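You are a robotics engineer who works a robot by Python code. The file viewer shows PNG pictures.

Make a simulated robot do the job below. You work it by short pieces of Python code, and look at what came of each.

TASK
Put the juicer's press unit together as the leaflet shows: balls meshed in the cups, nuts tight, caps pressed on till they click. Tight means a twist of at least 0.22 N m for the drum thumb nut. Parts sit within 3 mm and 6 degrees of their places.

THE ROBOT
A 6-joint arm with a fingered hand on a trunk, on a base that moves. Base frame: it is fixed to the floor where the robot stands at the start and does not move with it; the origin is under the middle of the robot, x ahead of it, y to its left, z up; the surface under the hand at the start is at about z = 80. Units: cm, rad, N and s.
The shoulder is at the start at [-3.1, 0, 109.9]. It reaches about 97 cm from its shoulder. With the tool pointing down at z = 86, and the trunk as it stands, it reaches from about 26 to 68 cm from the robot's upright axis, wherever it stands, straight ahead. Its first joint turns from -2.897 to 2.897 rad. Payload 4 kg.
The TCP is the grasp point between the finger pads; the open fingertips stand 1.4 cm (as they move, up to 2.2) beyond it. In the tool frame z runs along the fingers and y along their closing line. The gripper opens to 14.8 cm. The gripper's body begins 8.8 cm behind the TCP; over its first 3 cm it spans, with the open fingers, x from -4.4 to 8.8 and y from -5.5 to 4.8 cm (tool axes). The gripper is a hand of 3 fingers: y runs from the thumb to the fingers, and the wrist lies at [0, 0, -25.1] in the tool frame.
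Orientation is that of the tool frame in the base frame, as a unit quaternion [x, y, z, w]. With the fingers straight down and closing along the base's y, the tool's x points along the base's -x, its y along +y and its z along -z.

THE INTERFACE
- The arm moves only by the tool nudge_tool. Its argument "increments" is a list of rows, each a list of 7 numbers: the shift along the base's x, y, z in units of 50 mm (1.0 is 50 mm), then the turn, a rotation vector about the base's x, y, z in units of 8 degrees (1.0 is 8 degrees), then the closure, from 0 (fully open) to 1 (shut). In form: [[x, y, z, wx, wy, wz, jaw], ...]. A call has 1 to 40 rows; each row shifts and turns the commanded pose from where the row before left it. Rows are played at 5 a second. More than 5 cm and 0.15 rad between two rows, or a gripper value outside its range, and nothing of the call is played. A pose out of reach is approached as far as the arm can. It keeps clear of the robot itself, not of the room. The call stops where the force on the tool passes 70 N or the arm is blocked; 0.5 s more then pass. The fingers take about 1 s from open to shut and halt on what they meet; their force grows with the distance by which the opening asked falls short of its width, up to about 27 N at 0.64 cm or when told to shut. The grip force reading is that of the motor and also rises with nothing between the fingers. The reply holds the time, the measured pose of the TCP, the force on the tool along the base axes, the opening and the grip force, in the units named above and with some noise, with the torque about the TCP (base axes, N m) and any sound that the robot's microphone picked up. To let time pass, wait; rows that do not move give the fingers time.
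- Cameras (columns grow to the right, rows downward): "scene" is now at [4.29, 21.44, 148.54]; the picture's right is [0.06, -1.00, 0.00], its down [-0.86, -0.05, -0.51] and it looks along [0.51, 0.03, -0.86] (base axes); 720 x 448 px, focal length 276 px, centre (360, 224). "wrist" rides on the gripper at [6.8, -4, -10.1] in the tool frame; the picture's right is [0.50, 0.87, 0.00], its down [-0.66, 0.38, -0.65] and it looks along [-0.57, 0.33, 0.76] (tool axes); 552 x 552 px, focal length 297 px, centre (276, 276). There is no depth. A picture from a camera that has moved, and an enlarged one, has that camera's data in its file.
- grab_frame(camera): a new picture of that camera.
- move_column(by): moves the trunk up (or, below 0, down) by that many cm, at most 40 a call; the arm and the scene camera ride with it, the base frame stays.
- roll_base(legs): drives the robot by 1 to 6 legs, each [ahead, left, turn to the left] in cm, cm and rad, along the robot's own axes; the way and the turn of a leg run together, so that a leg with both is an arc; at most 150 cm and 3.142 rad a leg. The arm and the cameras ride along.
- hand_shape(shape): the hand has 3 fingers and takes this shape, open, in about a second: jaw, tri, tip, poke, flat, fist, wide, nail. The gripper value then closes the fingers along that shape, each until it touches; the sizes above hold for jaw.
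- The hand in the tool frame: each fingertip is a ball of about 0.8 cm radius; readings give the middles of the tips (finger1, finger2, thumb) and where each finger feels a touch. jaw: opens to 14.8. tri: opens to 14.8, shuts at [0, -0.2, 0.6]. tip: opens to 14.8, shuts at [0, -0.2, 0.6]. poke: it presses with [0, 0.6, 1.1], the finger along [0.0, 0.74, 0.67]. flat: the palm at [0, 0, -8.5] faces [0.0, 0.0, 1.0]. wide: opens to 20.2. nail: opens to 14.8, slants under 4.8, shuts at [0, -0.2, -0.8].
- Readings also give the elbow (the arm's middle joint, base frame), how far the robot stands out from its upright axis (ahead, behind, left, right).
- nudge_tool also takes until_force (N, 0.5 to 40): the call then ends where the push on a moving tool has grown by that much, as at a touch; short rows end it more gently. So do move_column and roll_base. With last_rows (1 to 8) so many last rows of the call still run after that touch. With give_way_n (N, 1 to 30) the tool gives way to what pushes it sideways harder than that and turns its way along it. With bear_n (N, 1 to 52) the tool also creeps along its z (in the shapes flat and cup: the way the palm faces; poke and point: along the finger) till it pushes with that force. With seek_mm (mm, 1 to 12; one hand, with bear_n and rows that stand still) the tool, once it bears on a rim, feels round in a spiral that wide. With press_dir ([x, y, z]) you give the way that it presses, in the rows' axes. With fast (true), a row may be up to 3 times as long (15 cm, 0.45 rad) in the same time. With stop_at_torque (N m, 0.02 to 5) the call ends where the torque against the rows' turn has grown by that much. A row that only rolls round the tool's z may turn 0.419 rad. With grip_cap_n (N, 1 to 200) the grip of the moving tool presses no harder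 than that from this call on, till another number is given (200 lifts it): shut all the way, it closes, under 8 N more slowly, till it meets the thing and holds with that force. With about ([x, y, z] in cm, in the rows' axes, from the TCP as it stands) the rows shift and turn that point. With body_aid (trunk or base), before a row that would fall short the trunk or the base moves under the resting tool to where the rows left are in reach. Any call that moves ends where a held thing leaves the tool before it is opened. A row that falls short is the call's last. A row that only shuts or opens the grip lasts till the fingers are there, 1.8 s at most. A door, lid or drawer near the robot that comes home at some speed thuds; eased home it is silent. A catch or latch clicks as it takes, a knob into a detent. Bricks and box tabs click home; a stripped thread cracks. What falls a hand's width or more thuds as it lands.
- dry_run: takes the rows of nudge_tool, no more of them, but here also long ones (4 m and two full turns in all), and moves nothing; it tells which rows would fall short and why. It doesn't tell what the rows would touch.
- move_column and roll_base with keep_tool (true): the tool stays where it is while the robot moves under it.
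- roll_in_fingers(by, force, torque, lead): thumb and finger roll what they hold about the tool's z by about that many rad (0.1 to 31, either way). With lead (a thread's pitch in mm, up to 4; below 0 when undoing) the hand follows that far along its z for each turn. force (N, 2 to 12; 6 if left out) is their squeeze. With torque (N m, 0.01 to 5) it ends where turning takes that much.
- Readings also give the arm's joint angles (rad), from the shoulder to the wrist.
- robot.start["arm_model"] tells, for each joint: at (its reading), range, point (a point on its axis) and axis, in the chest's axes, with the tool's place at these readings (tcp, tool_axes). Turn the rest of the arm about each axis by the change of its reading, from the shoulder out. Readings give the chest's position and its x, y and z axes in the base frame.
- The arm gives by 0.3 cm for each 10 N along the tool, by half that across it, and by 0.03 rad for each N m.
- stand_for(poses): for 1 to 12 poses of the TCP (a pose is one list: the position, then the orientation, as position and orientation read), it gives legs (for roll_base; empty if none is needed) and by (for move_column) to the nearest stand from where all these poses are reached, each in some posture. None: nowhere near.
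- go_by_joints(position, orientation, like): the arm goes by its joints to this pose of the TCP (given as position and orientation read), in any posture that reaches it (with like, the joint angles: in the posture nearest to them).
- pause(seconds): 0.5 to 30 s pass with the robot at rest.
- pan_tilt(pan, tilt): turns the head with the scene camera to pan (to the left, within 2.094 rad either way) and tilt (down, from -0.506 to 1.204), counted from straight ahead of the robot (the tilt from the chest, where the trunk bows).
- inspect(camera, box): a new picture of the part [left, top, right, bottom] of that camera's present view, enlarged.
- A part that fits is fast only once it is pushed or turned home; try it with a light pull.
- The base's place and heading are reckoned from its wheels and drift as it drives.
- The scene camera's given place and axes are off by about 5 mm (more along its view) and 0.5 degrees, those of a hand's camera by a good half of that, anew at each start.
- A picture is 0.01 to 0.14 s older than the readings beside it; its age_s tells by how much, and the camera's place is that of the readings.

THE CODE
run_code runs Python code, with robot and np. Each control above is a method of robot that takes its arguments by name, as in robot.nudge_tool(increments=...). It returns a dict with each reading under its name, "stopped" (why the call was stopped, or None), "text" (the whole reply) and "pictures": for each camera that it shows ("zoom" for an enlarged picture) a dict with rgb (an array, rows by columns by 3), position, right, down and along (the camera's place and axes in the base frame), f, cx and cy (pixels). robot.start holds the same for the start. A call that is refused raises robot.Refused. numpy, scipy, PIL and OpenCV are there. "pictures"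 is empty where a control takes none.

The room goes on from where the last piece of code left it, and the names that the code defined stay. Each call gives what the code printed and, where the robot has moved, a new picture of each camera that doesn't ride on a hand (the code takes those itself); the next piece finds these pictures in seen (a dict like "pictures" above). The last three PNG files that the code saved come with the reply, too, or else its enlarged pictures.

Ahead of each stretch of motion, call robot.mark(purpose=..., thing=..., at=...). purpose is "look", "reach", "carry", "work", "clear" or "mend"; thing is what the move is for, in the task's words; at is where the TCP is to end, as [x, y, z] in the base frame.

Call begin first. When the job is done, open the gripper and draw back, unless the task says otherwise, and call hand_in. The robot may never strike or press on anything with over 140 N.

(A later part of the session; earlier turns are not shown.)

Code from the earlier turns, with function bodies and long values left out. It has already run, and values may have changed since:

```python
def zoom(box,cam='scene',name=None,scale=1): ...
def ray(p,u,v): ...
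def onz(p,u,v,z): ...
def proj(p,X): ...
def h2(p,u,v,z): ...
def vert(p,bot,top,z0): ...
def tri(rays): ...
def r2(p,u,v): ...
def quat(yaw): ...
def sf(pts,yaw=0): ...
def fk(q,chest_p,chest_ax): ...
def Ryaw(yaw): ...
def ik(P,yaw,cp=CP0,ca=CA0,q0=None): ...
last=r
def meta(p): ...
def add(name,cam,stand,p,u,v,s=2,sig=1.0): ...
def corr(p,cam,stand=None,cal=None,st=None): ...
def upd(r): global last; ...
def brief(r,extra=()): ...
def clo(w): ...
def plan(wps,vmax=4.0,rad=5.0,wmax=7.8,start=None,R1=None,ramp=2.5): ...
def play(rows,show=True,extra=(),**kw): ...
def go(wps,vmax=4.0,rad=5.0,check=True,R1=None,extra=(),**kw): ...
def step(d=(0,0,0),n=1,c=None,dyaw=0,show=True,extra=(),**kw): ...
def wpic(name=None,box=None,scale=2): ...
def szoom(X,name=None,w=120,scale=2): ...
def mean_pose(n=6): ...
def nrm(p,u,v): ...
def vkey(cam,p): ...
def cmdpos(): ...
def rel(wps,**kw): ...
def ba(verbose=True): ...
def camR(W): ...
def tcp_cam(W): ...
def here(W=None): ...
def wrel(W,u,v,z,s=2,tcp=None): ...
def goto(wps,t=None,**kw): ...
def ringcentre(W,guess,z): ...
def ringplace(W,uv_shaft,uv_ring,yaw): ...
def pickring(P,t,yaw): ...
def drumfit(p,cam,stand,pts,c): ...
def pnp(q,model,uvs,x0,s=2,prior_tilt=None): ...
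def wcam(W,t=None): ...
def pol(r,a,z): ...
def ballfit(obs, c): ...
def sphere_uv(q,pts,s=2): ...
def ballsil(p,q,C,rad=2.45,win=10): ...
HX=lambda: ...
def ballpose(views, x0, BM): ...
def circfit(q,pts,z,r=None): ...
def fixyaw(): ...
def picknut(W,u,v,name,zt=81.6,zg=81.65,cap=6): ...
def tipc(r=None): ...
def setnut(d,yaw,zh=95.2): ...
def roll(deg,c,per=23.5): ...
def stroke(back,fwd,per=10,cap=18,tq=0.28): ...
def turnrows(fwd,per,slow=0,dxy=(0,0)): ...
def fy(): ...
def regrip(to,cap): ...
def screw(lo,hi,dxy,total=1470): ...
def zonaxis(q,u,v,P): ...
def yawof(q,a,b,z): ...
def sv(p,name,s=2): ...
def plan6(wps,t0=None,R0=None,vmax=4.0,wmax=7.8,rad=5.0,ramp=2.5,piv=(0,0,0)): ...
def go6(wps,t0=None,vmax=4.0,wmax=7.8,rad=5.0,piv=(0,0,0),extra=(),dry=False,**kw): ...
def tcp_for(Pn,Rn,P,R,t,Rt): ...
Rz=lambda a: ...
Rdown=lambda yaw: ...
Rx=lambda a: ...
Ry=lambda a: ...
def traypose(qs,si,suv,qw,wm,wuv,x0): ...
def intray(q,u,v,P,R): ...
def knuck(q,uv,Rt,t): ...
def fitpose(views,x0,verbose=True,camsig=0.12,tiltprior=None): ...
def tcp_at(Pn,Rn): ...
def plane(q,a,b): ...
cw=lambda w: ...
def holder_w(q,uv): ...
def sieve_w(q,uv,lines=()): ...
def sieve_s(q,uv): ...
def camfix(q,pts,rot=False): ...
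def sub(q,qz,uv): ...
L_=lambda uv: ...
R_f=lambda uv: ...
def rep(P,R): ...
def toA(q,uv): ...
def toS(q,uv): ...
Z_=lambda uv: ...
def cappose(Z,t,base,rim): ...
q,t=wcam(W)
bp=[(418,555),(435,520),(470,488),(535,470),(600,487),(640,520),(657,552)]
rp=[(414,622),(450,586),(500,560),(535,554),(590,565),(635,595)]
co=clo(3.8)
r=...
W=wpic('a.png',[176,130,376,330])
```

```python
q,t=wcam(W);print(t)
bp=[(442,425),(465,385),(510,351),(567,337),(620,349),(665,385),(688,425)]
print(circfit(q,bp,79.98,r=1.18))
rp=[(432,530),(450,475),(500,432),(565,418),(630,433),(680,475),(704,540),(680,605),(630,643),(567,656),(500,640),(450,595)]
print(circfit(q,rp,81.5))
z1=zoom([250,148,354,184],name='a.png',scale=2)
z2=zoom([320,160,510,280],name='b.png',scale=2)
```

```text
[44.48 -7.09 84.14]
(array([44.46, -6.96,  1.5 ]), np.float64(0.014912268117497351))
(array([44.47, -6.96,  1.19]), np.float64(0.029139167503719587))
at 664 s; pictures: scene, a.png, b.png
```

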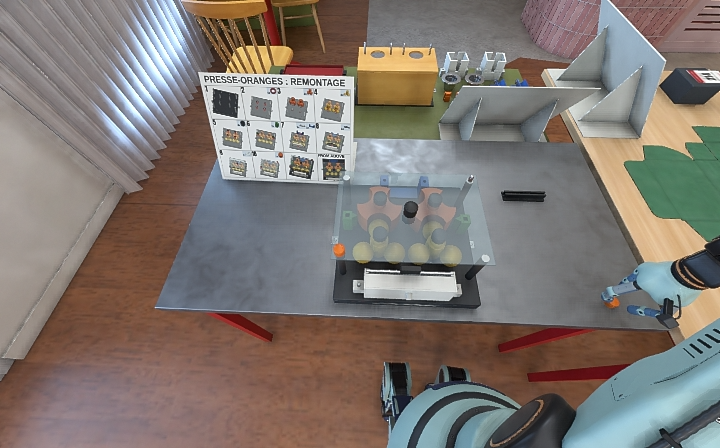

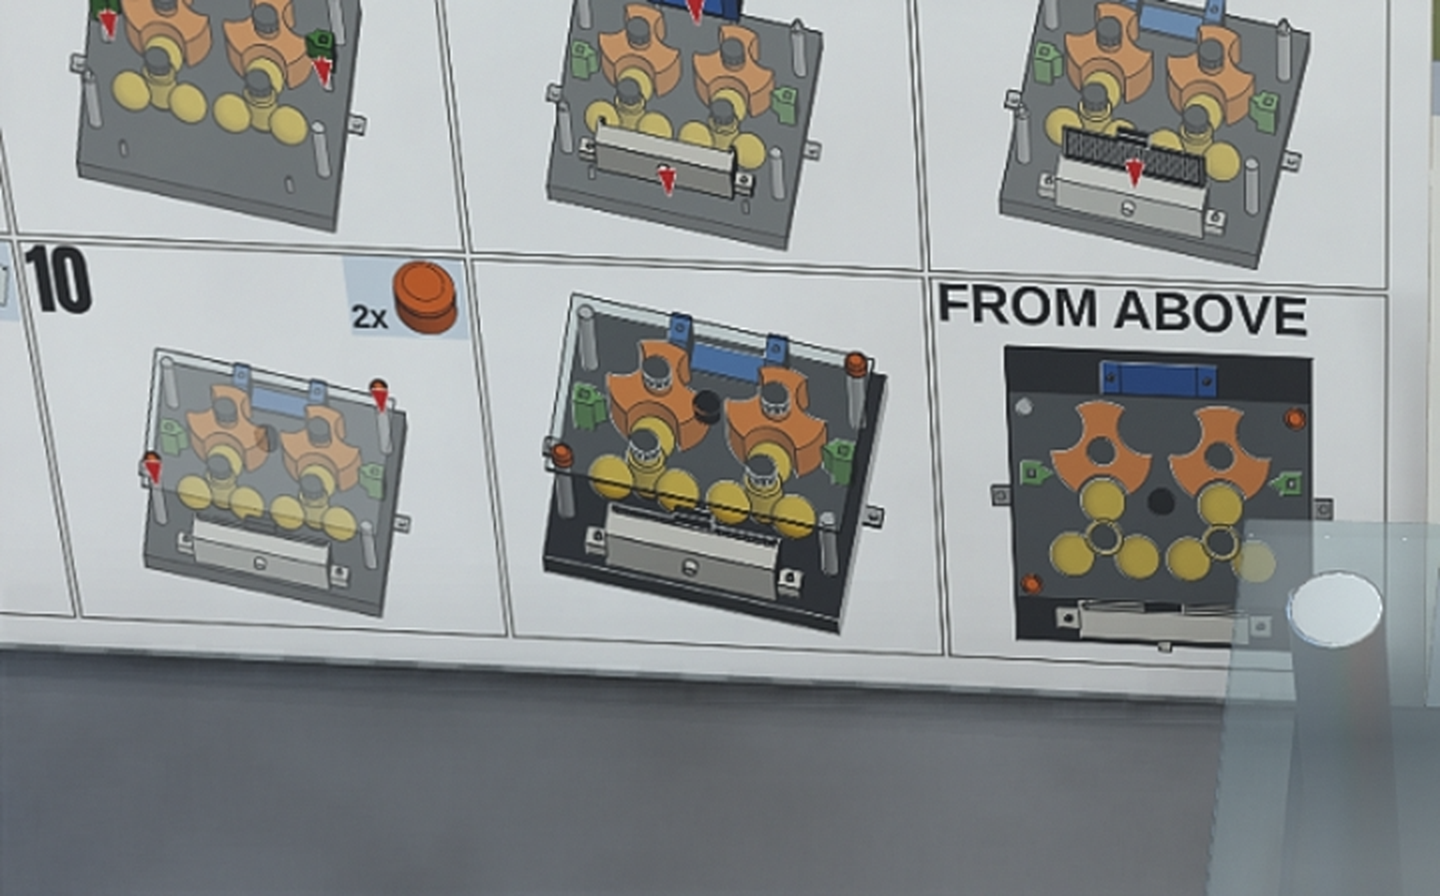

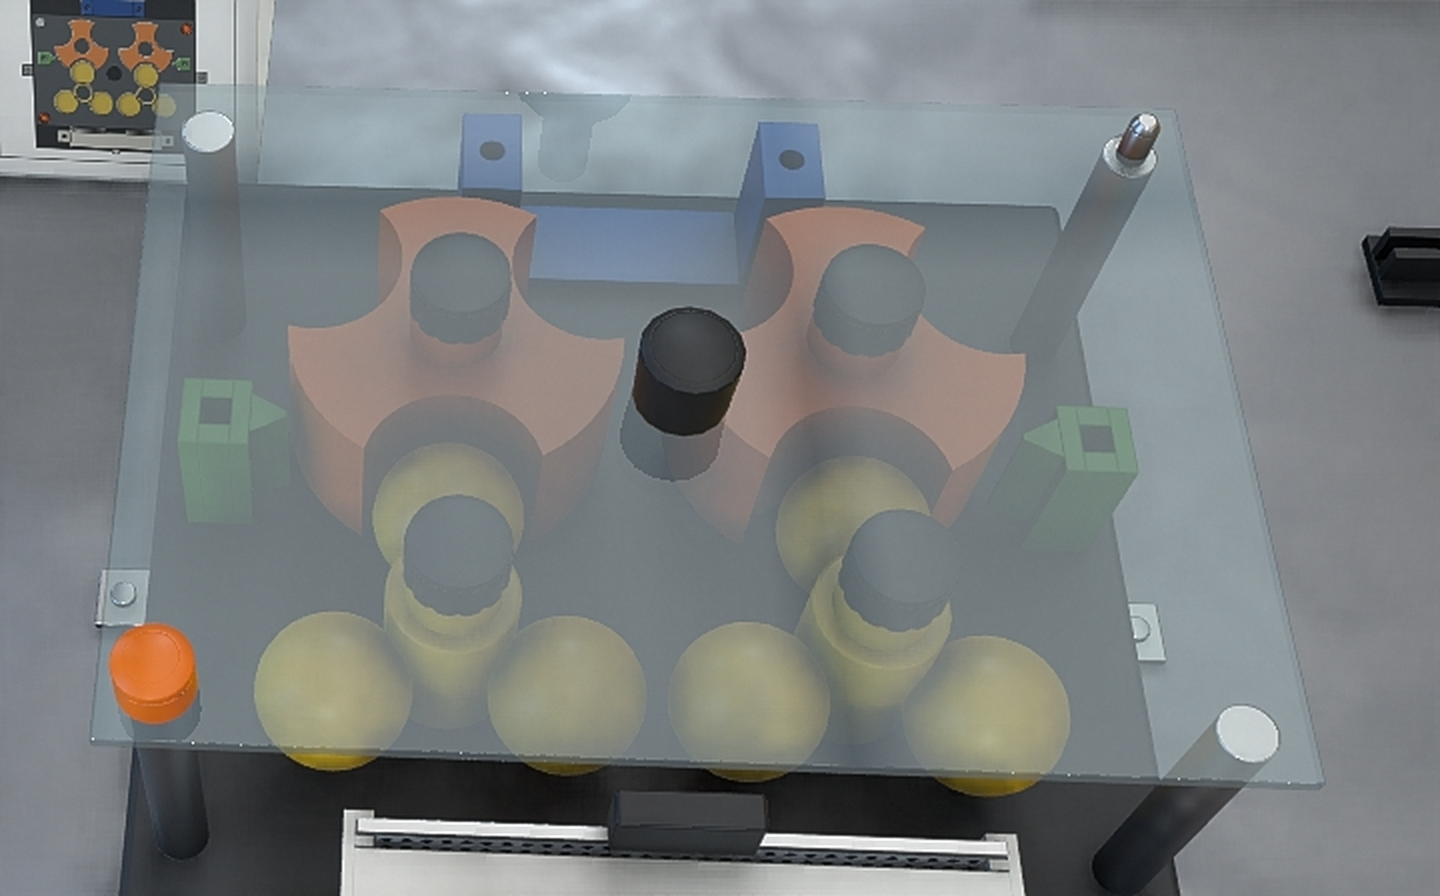

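```python
robot.mark(purpose='reach',thing='second cap',at=[44.35,-7.03,81.6])
r=step((44.35-t[0],-7.03-t[1],82.15-t[2]),n=2,show=False)
r=step((0,0,-0.55),n=2,until_force=2,extra=('fingertips',))
r=step(n=1,c=1.0,grip_cap_n=6,extra=('fingertips',))
W=wpic('a.png',[176,130,376,330])
```

```text
t 665.2 p [44.49, -7.17, 81.38] yaw -58.9 tilt [0. 0.] F [0.6, 0.4, -0.3] T [0.0, 0.01, -0.02] w 3.84 gf 0.0  
    fingertips: [[2.49, 1.4, 0.64], [-2.36, 1.3, 0.63], [-0.04, -2.78, 0.62]]
    joints allow a turn about the tool's z of: [4.538, -1.222]
t 666.5 p [44.47, -7.16, 81.38] yaw -58.9 tilt [0. 0.] F [0.4, -0.7, -0.5] T [-0.04, 0.0, -0.02] w 1.98 gf 5.8  
    mean force: [0.03, -0.04, 0.26]
    fingertips: [[1.63, 0.89, 0.66], [-1.27, 0.79, 0.59], [0.03, -1.84, 0.52]]
    touch: [[1.17, 0.49, 0.42], [-0.83, 0.4, 0.68], [-0.02, -1.16, 0.5]]
    joints allow a turn about the tool's z of: [4.538, -1.222]
at 667 s; pictures: scene, a.png
```

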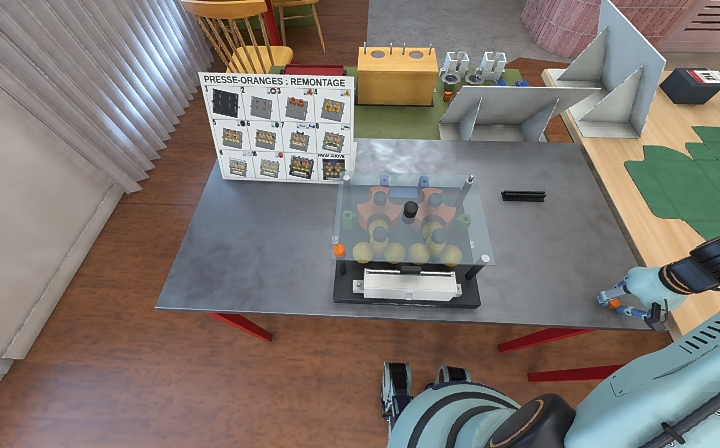

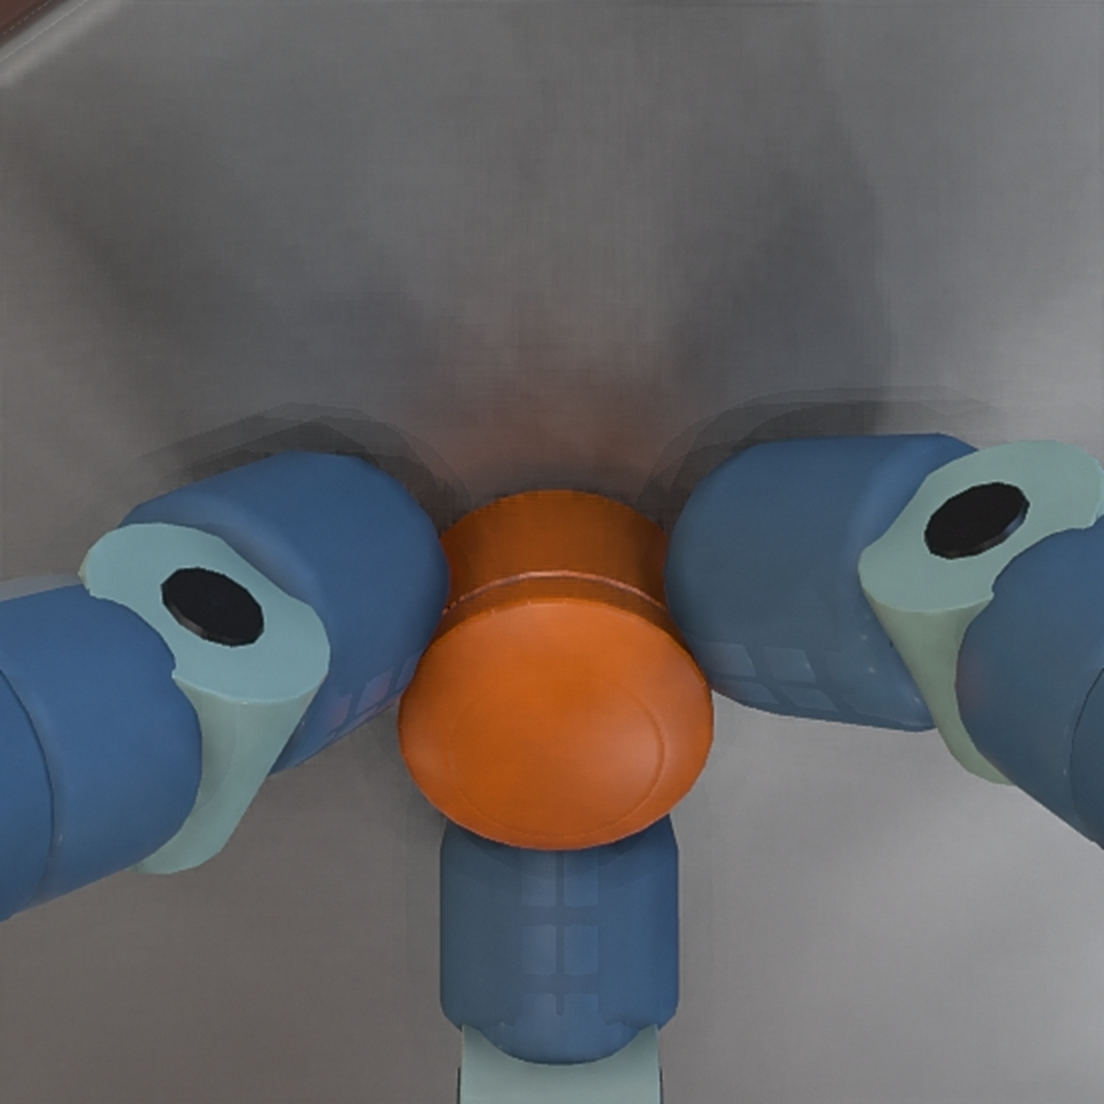

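```python
t0=here(W);print(t0)
robot.mark(purpose='carry',thing='second cap to the rear right post',at=[68.77,28.2,96.7])
r=step((0,0,1.6),n=2,c=1.0,show=False)
r=goto([((45,-6,92),None,1.0),((60,14,102.5),None,1.0),((68.75,28.1,102.5),None,1.0),((68.75,28.1,100.3),None,1.0)],t=np.array(last['position']),vmax=3.5,rad=3.0)
W=wpic('a.png',[176,100,376,300])
Z=szoom([68.77,28.2,97],'b.png',60)
```

```text
[44.39 -7.06 81.48]
t 671.4 p [68.66, 28.09, 100.25] yaw -59.1 tilt [-0.04  0.16] F [-0.8, 0.2, 0.4] T [0.0, 0.04, 0.0] w 2.12 gf 6.1  
    touch: [[1.13, 0.53, 0.5], [-0.82, 0.39, 0.49], [-0.01, -1.21, 0.45]]
    joints allow a turn about the tool's z of: [3.491, -2.269]
at 671 s; pictures: scene, a.png, b.png
```

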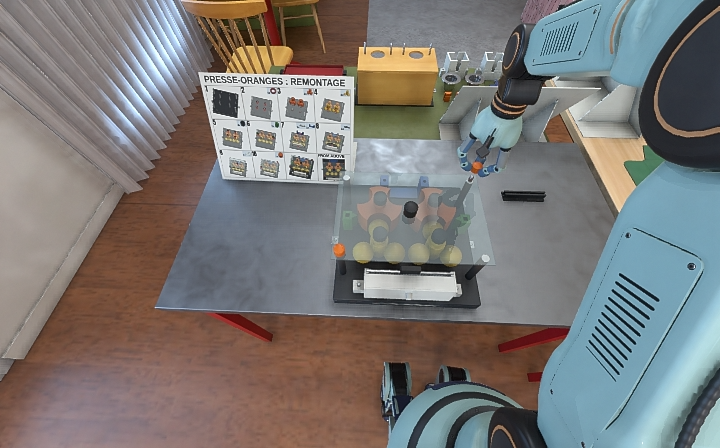

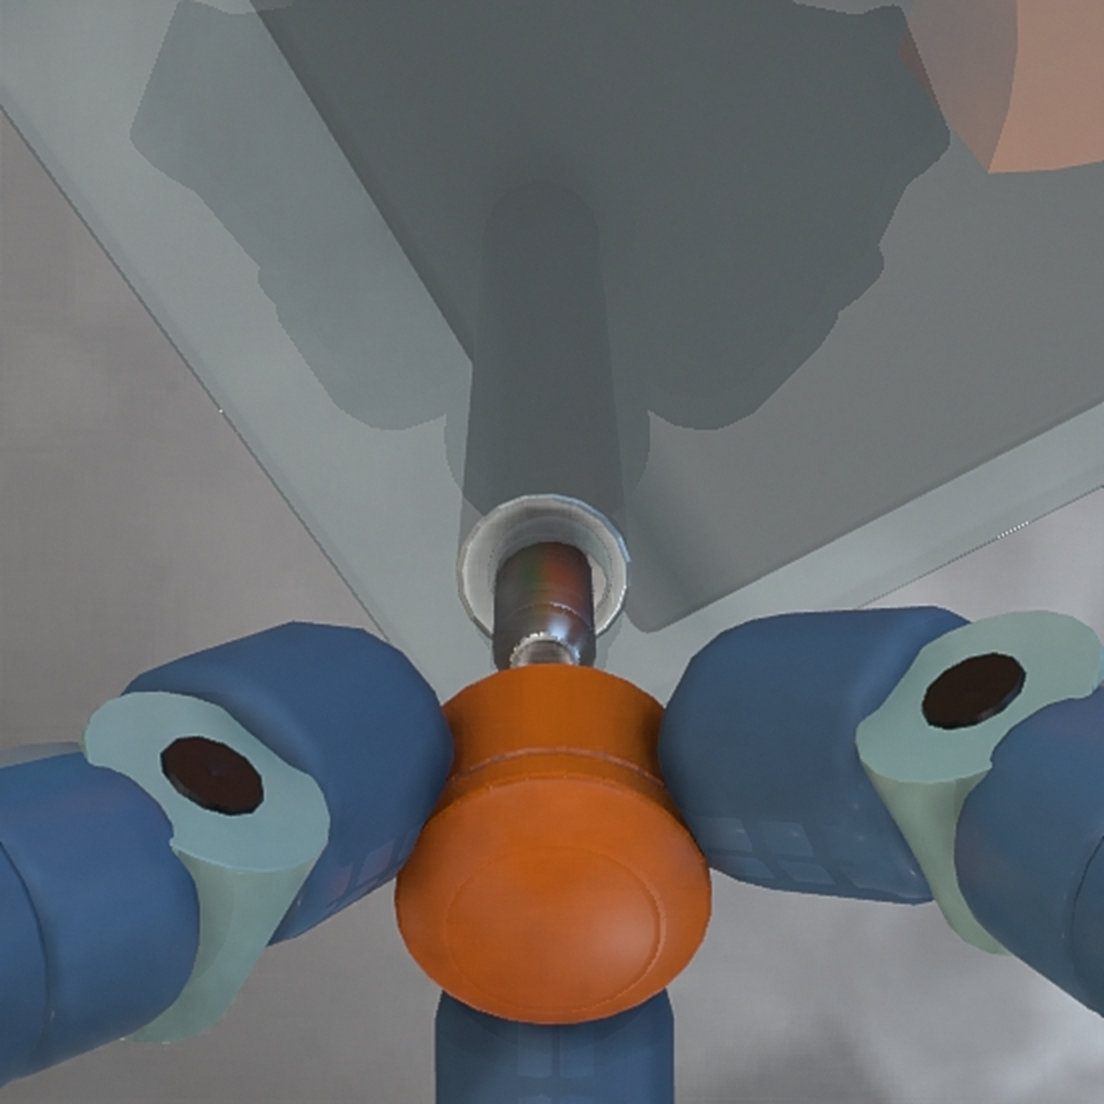

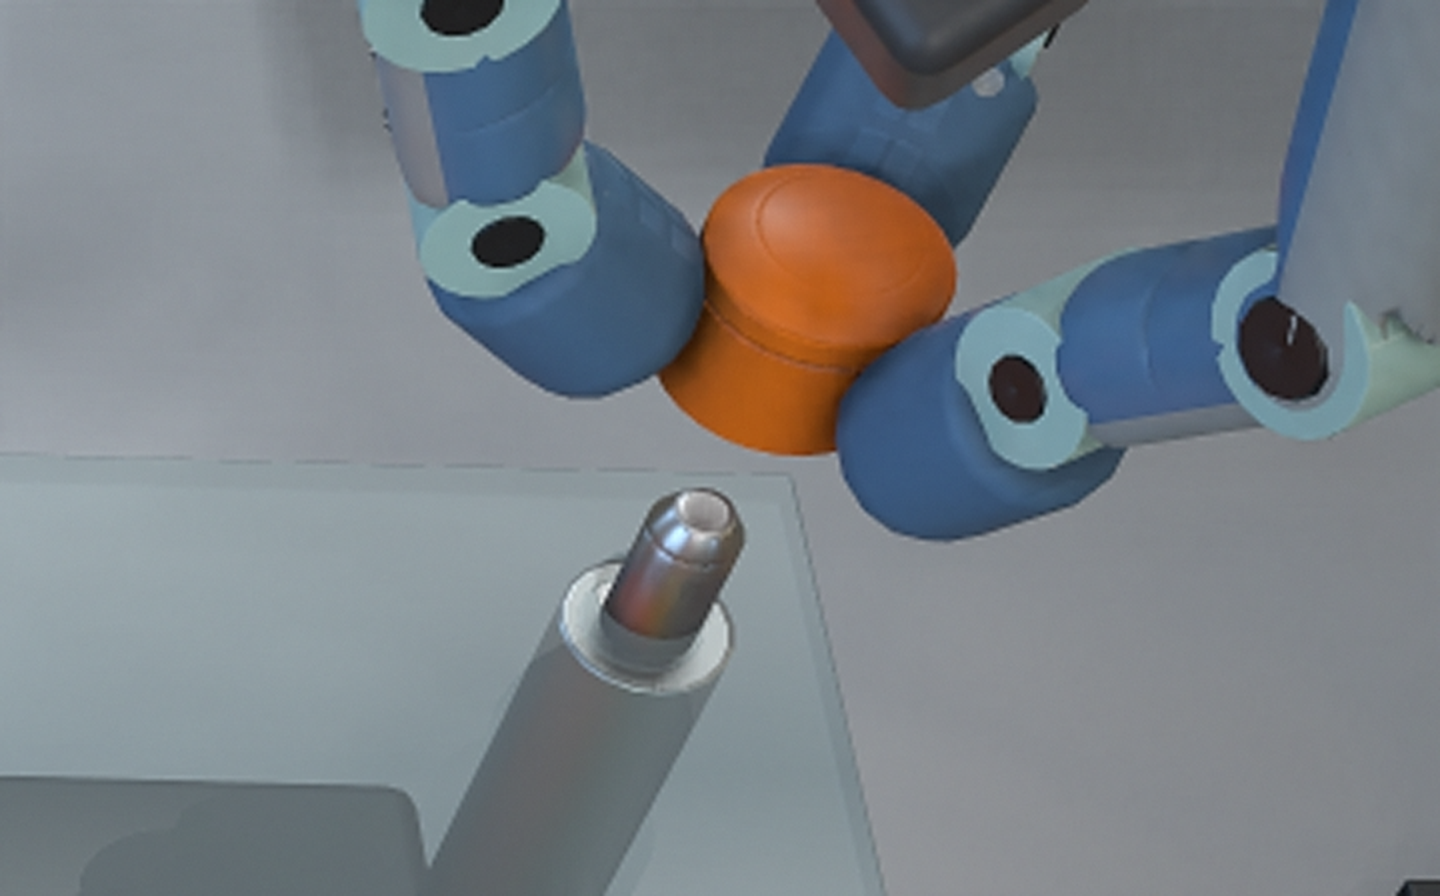

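```python
q,t=wcam(W);print(t)
bp=[(450,703),(480,680),(520,666),(555,663),(595,669),(630,683),(660,705)]
rp=[(397,895),(415,838),(470,792),(550,772),(635,790),(690,835),(711,900),(690,960),(630,1007),(555,1024),(480,1008),(420,960)]
b=circfit(q,bp,t[2]-1.52,r=1.18);rr=circfit(q,rp,t[2]);print('cap base',b,'rim',rr)
sh=[(458,570),(470,530),(505,503),(545,495),(590,506),(620,535),(630,572),(620,610),(470,610)]
for z in (94.4,94.6,94.8,95.0): print(z,circfit(q,sh,z))
tp=[(513,664),(522,647),(546,639),(570,647),(579,664)]
print('pin top',circfit(q,tp,96.33))
qs=corr(meta(Z),'s') if 'position' in Z else None
print(h2(qs,702,511,96.33))
rs=[(703,235),(725,190),(800,164),(880,180),(940,230),(956,280),(925,330),(850,350),(770,325),(720,280)]
print('scene cap rim',circfit(qs,rs,t[2]))
ss=[(561,612),(580,572),(610,561),(735,640),(715,680),(660,693),(595,665)]
for z in (94.6,94.8,95.0): print('scene shoulder',z,circfit(qs,ss,z))
```

```text
[ 68.73  28.19 100.29]
cap base (array([68.73, 28.16,  1.5 ]), np.float64(0.017294416682019254)) rim (array([68.73, 28.15,  1.18]), np.float64(0.019805988235261474))
94.4 (array([68.93, 27.99,  0.89]), np.float64(0.017921137262092435))
94.6 (array([68.85, 28.03,  0.88]), np.float64(0.0176917717214492))
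94.8 (array([68.76, 28.08,  0.86]), np.float64(0.01746240618228756))
95.0 (array([68.67, 28.13,  0.85]), np.float64(0.017233040642368525))
pin top (array([68.93, 28.  ,  0.32]), np.float64(0.004840831692954628))
[68.76 28.24 96.33]
scene cap rim (array([68.56, 28.37,  1.18]), np.float64(0.02483175939635207))
scene shoulder 94.6 (array([68.72, 28.21,  0.89]), np.float64(0.03561345210163824))
scene shoulder 94.8 (array([68.55, 28.3 ,  0.89]), np.float64(0.03548127005081303))
scene shoulder 95.0 (array([68.38, 28.39,  0.89]), np.float64(0.03534908800409742))
at 671 s; pictures: scene
```

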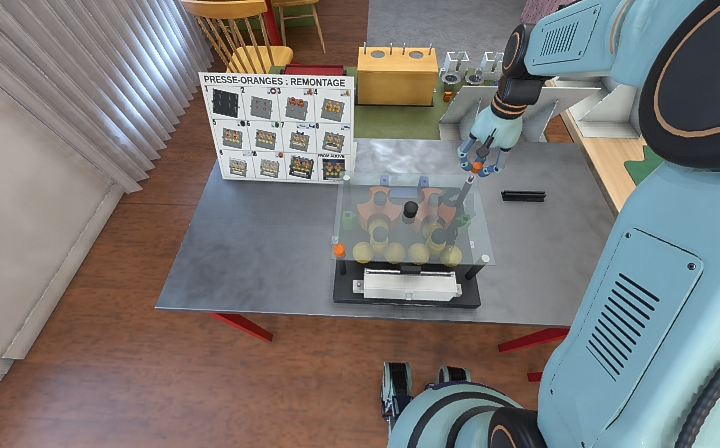

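```python
r=step((0.18,-0.14,-1.9),n=2,c=1.0,show=False)
r=step((0,0,-2.1),n=7,c=1.0,until_force=3,extra=('fingertips',))
W=wpic('a.png',[176,130,376,330])
Z=szoom([68.77,28.2,97],'b.png',60)
```

```text
t 674.0 p [69.0, 27.97, 97.06] yaw -59.1 tilt [-0.1   0.06] F [-3.1, -0.4, 0.4] T [0.0, 0.05, -0.02] w 2.1 gf 5.9 STOP: stopped in row 6: the force on the tool changed by as much as was asked; the commanded pose now lies on the row's line, as far along as the tool got
    fingertips: [[1.56, 0.8, 0.54], [-1.26, 0.66, 0.61], [0.01, -1.74, 0.61]]
    touch: [[1.22, 0.37, 0.48], [-0.89, 0.41, 0.48], [-0.04, -1.32, 0.5]]
    joints allow a turn about the tool's z of: [3.491, -2.269]
    stopped in row 6: the force on the tool changed by as much as was asked; the commanded pose now lies on the row's line, as far along as the tool got
at 674 s; pictures: scene, a.png, b.png
```

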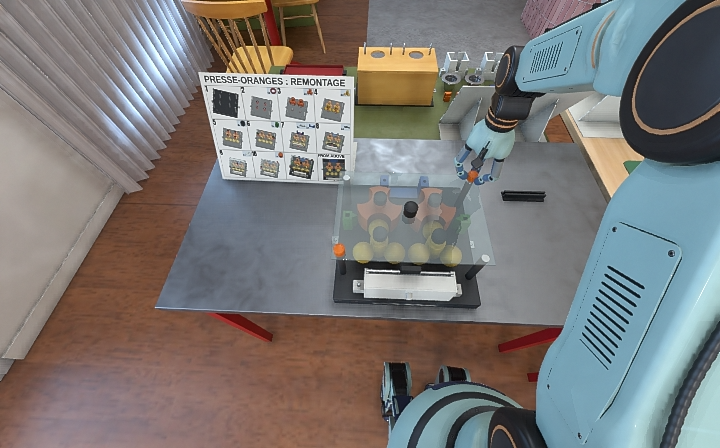

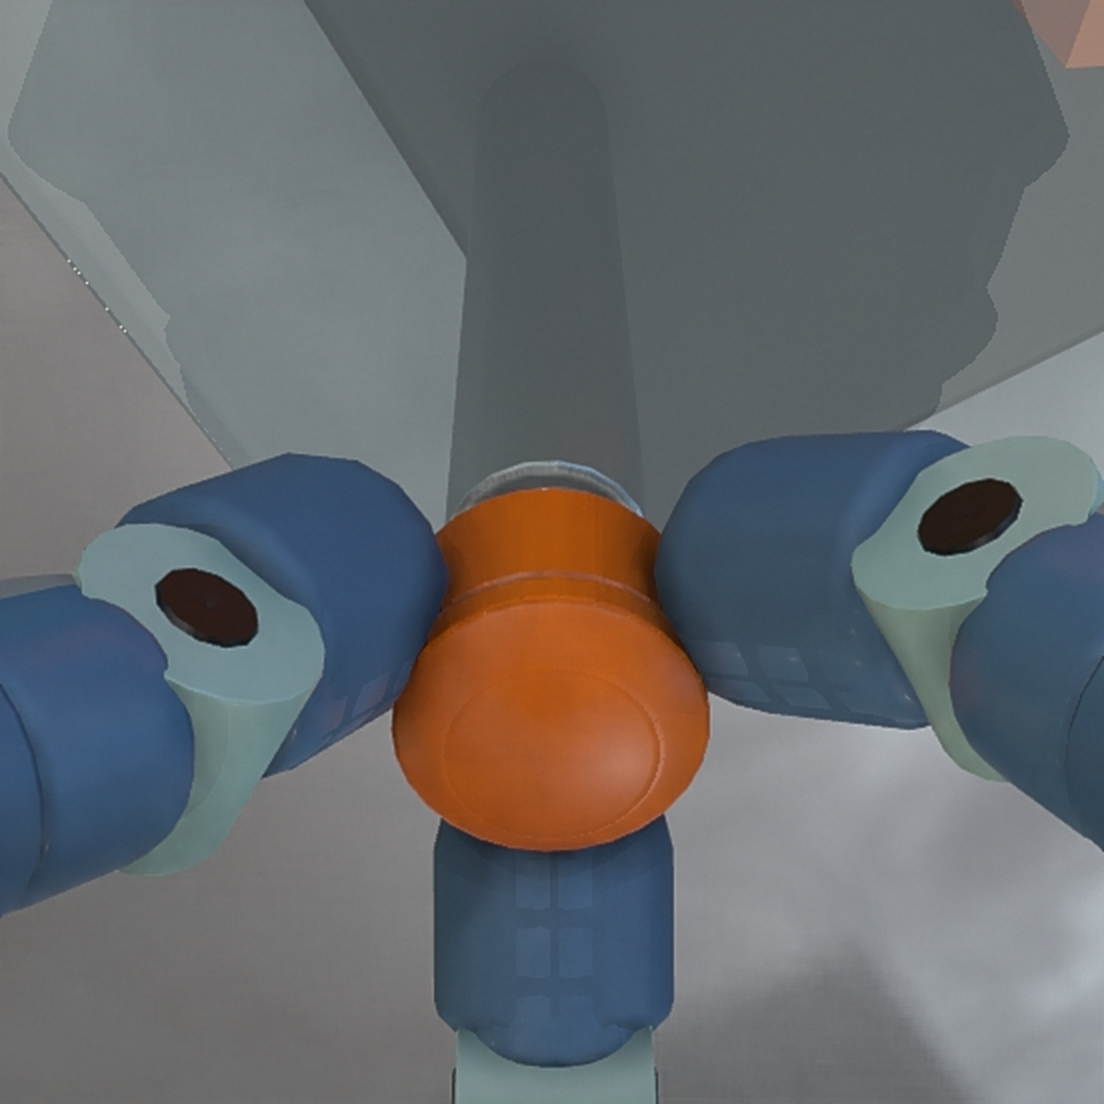

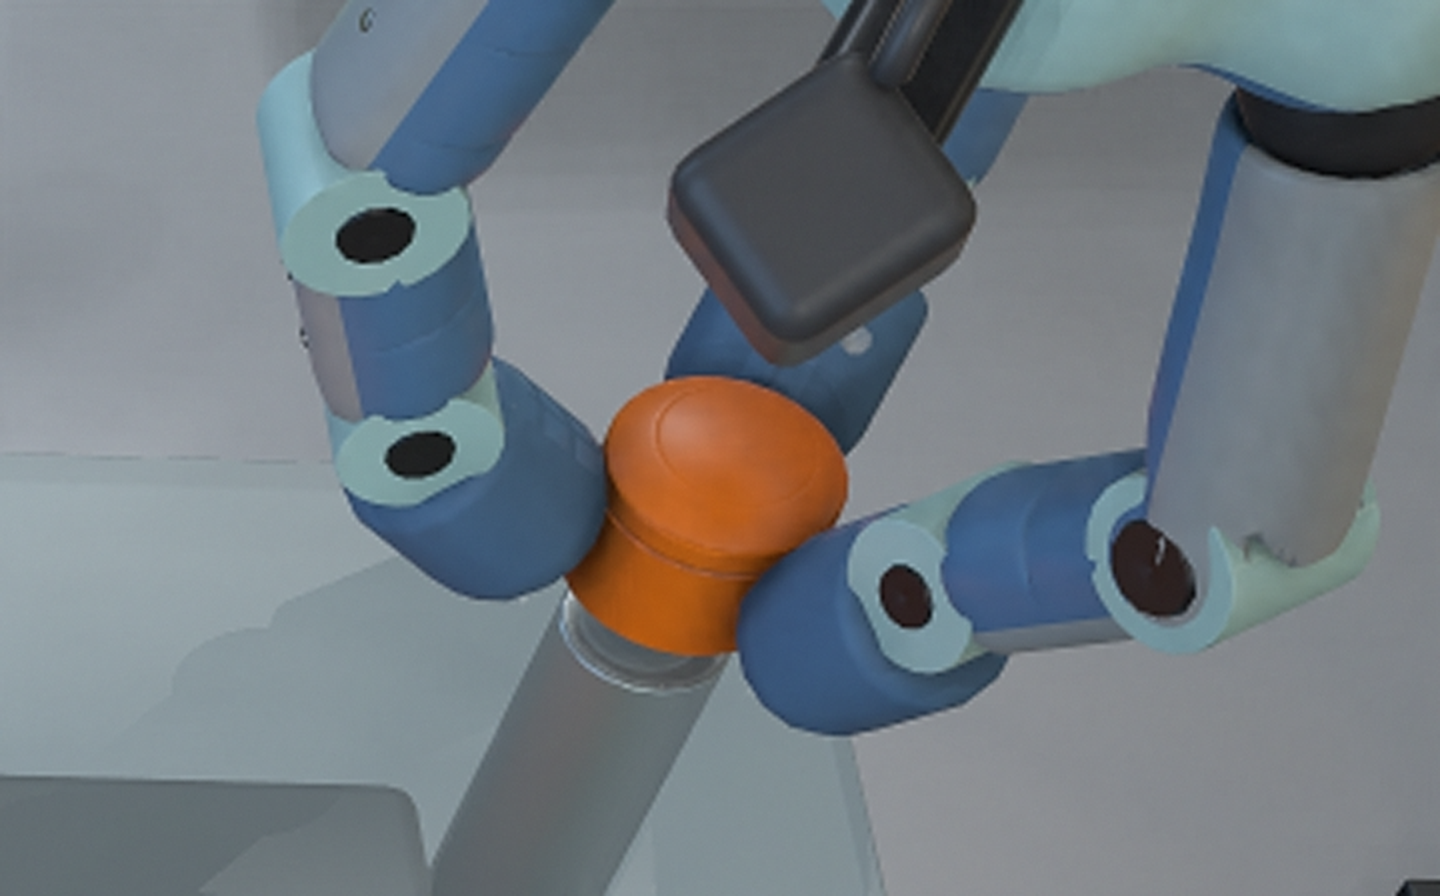

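```python
r=step((-0.08,0,-0.6),n=3,c=1.0,until_force=4,extra=('fingertips',))
W=wpic('a.png',[176,130,376,330])
```

```text
t 675.4 p [68.98, 28.05, 96.59] yaw -59.1 tilt [-0.2   0.11] F [-1.0, 0.8, 0.7] T [0.0, -0.01, 0.02] w 2.1 gf 6.3 STOP: stopped in row 3: the force on the tool changed by as much as was asked; the commanded pose now lies on the row's line, as far along as the tool got
    fingertips: [[1.52, 0.89, 0.64], [-1.26, 0.66, 0.61], [0.01, -1.74, 0.61]]
    touch: [[1.17, 0.36, 0.6], [-0.89, 0.35, 0.64], [0.0, -1.35, 0.45]]
    joints allow a turn about the tool's z of: [3.491, -2.269]
    stopped in row 3: the force on the tool changed by as much as was asked; the commanded pose now lies on the row's line, as far along as the tool got
at 675 s; pictures: scene, a.png
```

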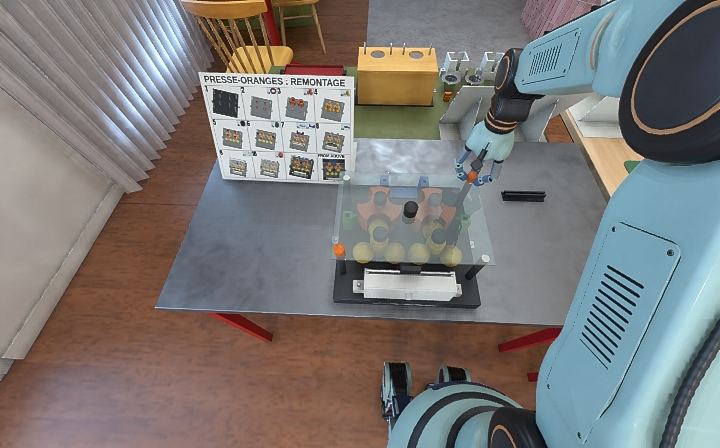

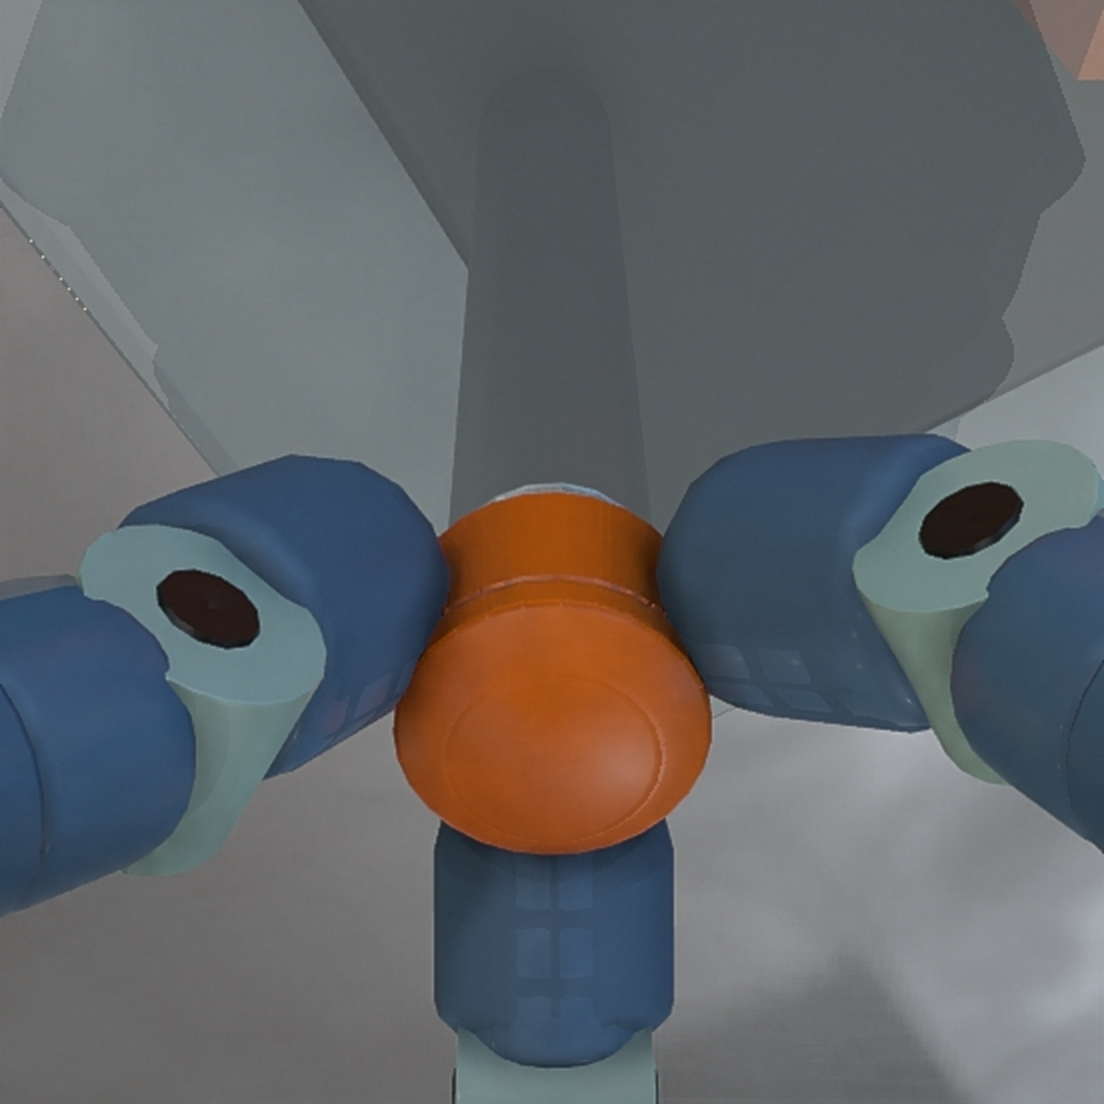

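```python
robot.mark(purpose='work',thing='cap on the rear right post (press it till it clicks)',at=[68.92,28.02,98.5])
co=clo(3.6)
rows=[[0,0,0,0,0,0,co],[0,0,0.8/5,0,0,0,co],[-0.03/5,0,1.0/5,0,0,0,co],[-0.03/5,0,0.95/5,0,0,0,co],[0,0,0,0,0,0,1.0]]
r=play(rows,extra=('fingertips',),grip_cap_n=24)
W=wpic('a.png',[176,110,376,310])
Z=szoom([68.77,28.2,97],'b.png',60)
```

```text
t 679.2 p [68.93, 28.05, 99.35] yaw -59.1 tilt [-0.2   0.11] F [0.3, 0.0, -0.7] T [0.0, 0.04, 0.01] w 0.0 gf 24.1  
    fingertips: [[0.46, 0.33, 0.54], [-0.64, 0.31, 0.69], [0.0, -0.74, 0.58]]
    joints allow a turn about the tool's z of: [3.491, -2.269]
at 679 s; pictures: scene, a.png, b.png
```

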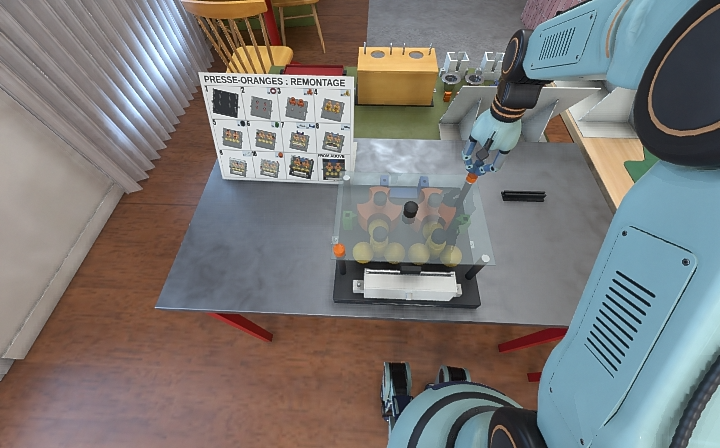

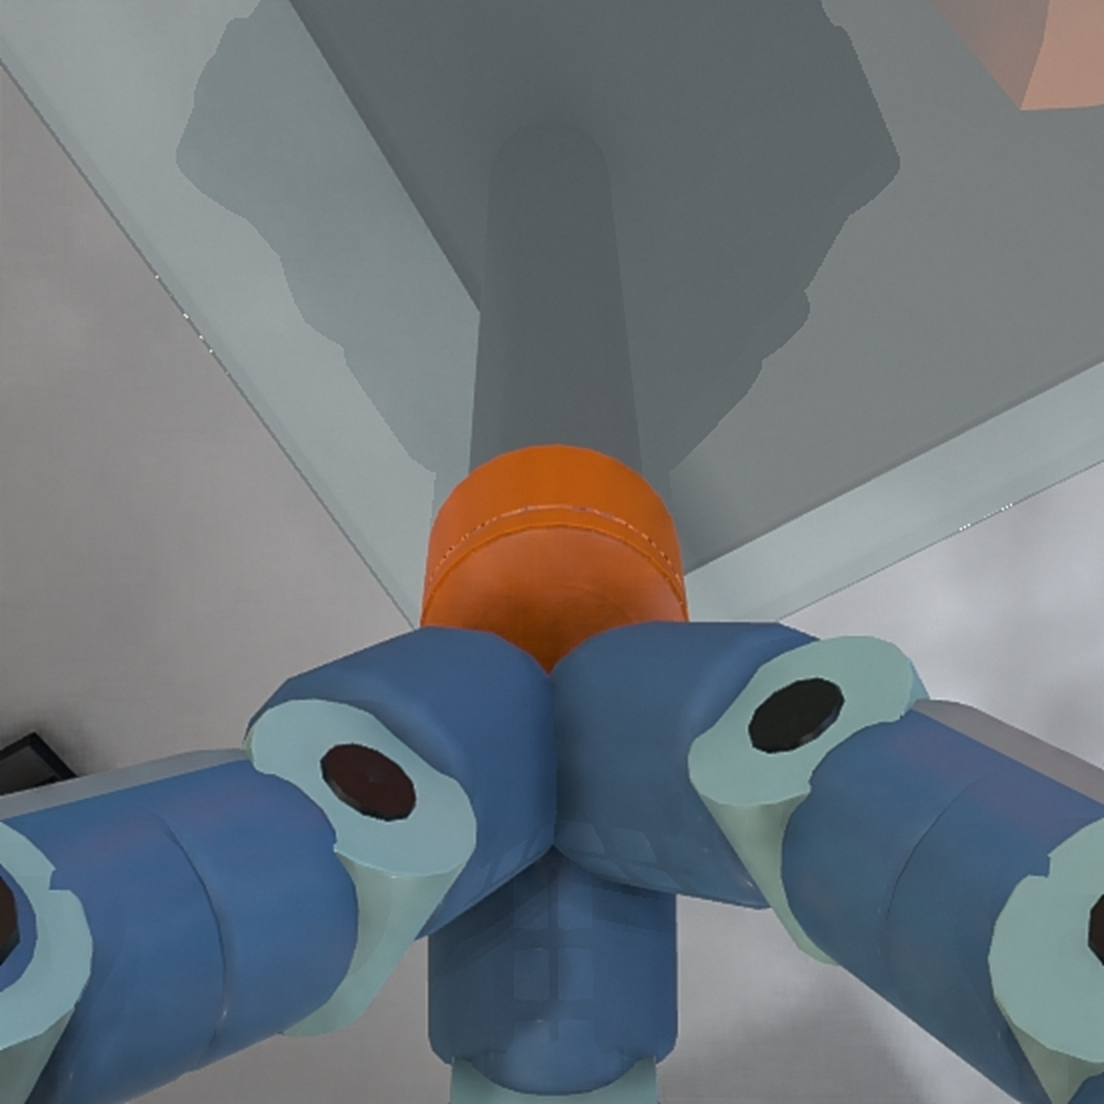

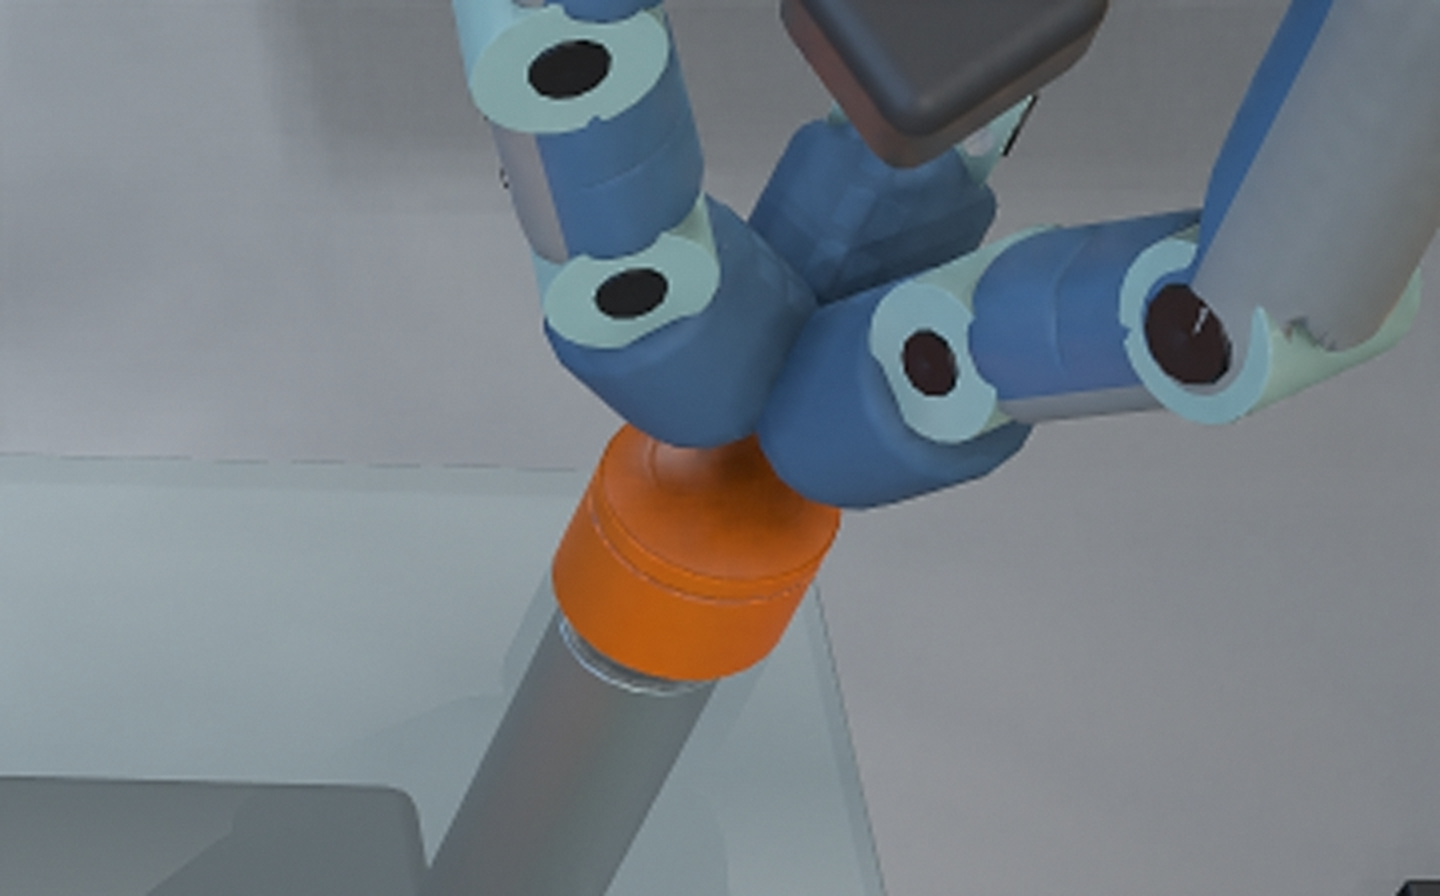

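```python
q,t=wcam(W);print(t)
print(circfit(q,[(430,530),(455,487),(500,456),(555,444),(610,456),(655,490),(678,535)],95.15,r=1.18))
r=step((-0.04,0.02,-1.3),n=4,c=1.0,until_force=4,extra=('fingertips',))
r=step(n=8,c=1.0,bear_n=30,extra=('fingertips',))
Z=szoom([68.77,28.2,97],'b.png',60)
```

```text
[68.88 27.99 99.4 ]
(array([68.8 , 28.04,  1.5 ]), np.float64(0.017593700496188136))
t 680.7 p [68.96, 28.03, 98.52] yaw -59.1 tilt [-0.04  0.16] F [-0.2, -1.0, 0.5] T [0.0, -0.02, 0.01] w 0.0 gf 24.4 STOP: stopped in row 4: the force on the tool changed by as much as was asked; the commanded pose now lies on the row's line, as far along as the tool got
    fingertips: [[0.46, 0.33, 0.54], [-0.53, 0.25, 0.66], [-0.03, -0.67, 0.51]]
    joints allow a turn about the tool's z of: [3.491, -2.269]
    stopped in row 4: the force on the tool changed by as much as was asked; the commanded pose now lies on the row's line, as far along as the tool got
t 682.5 p [68.99, 28.01, 98.58] yaw -59.1 tilt [0.37 0.19] F [-1.0, 0.1, 29.7] T [-0.04, 0.05, 0.04] w 0.0 gf 23.8  
    mean force: [-0.67, -0.04, 25.34]
    fingertips: [[0.46, 0.33, 0.54], [-0.53, 0.25, 0.66], [-0.03, -0.67, 0.51]]
    joints allow a turn about the tool's z of: [3.491, -2.269]
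    heard: snap
at 683 s; pictures: scene, b.png
```

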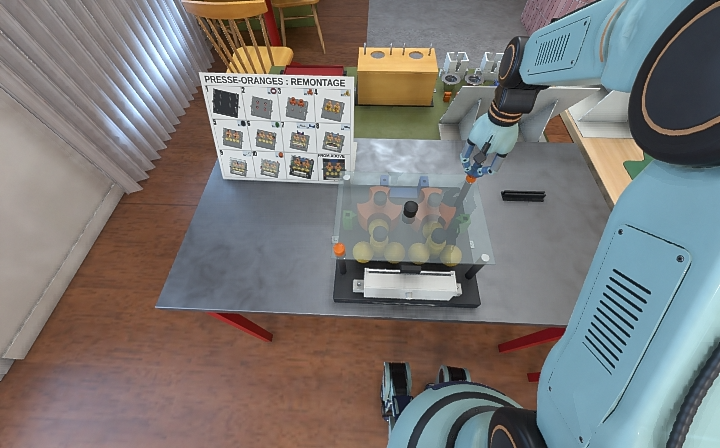

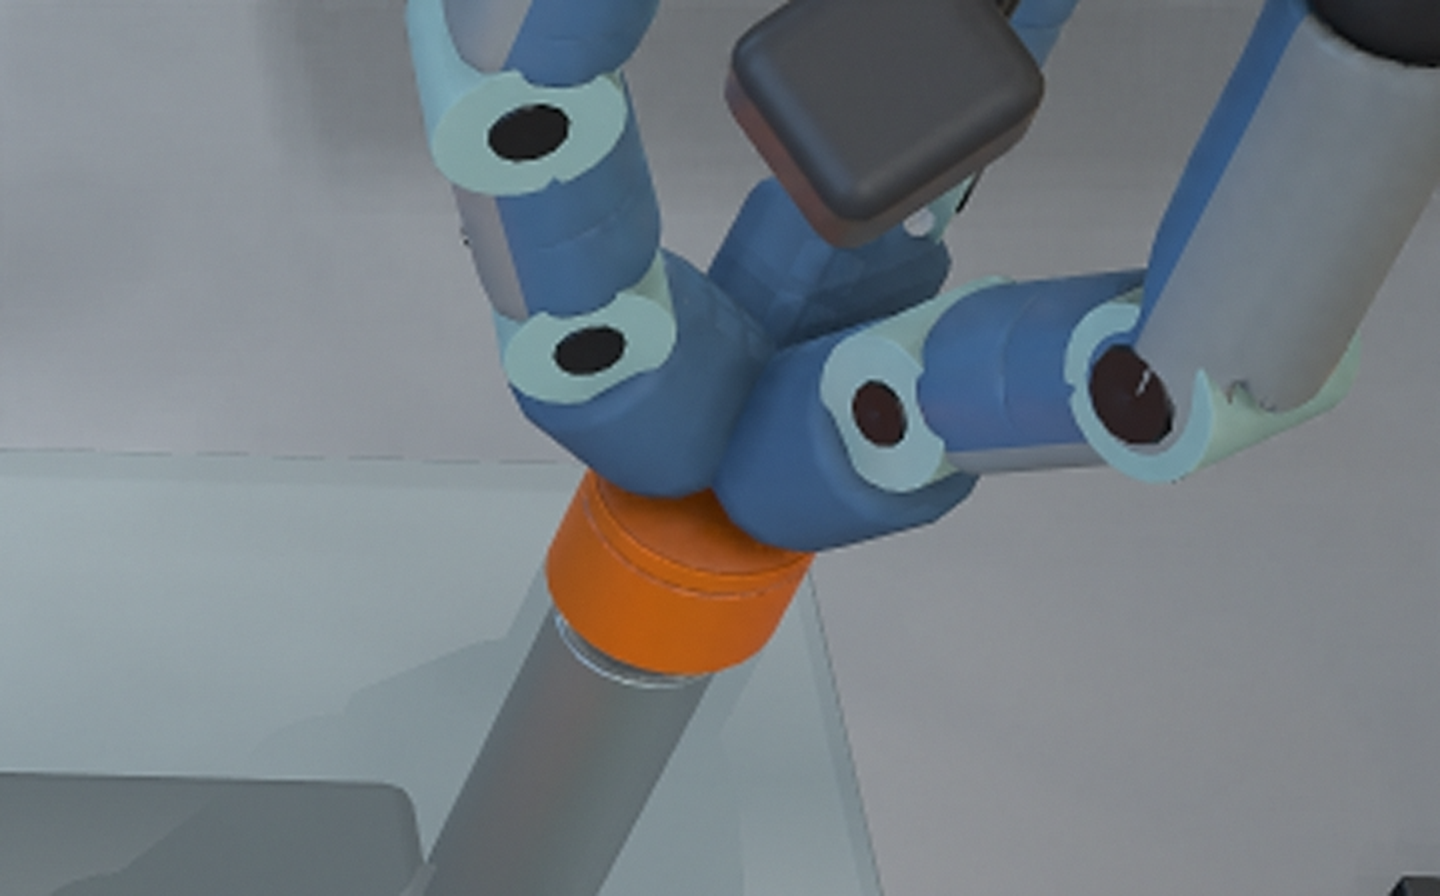

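```python
robot.mark(purpose='clear',thing='finished press unit',at=[58,10,113])
r=step((0,0,2.6),n=2,c=1.0,show=False)
r=goto([((68,26.5,106),None,0.8),((58,10,113),None,0.0)],t=np.array(last['position']))
z2=zoom([315,160,515,320],name='a.png',scale=2)
z1=zoom([196,66,360,186],name='b.png',scale=2)
W=wpic('c.png')
```

```text
t 685.8 p [58.0, 9.95, 112.96] yaw -59.1 tilt [-0.14  0.21] F [-0.4, 0.1, -0.1] T [-0.02, -0.02, 0.02] w 13.57 gf 0.1  
    joints allow a turn about the tool's z of: [4.014, -1.92]
at 686 s; pictures: scene, a.png, b.png, c.png
```

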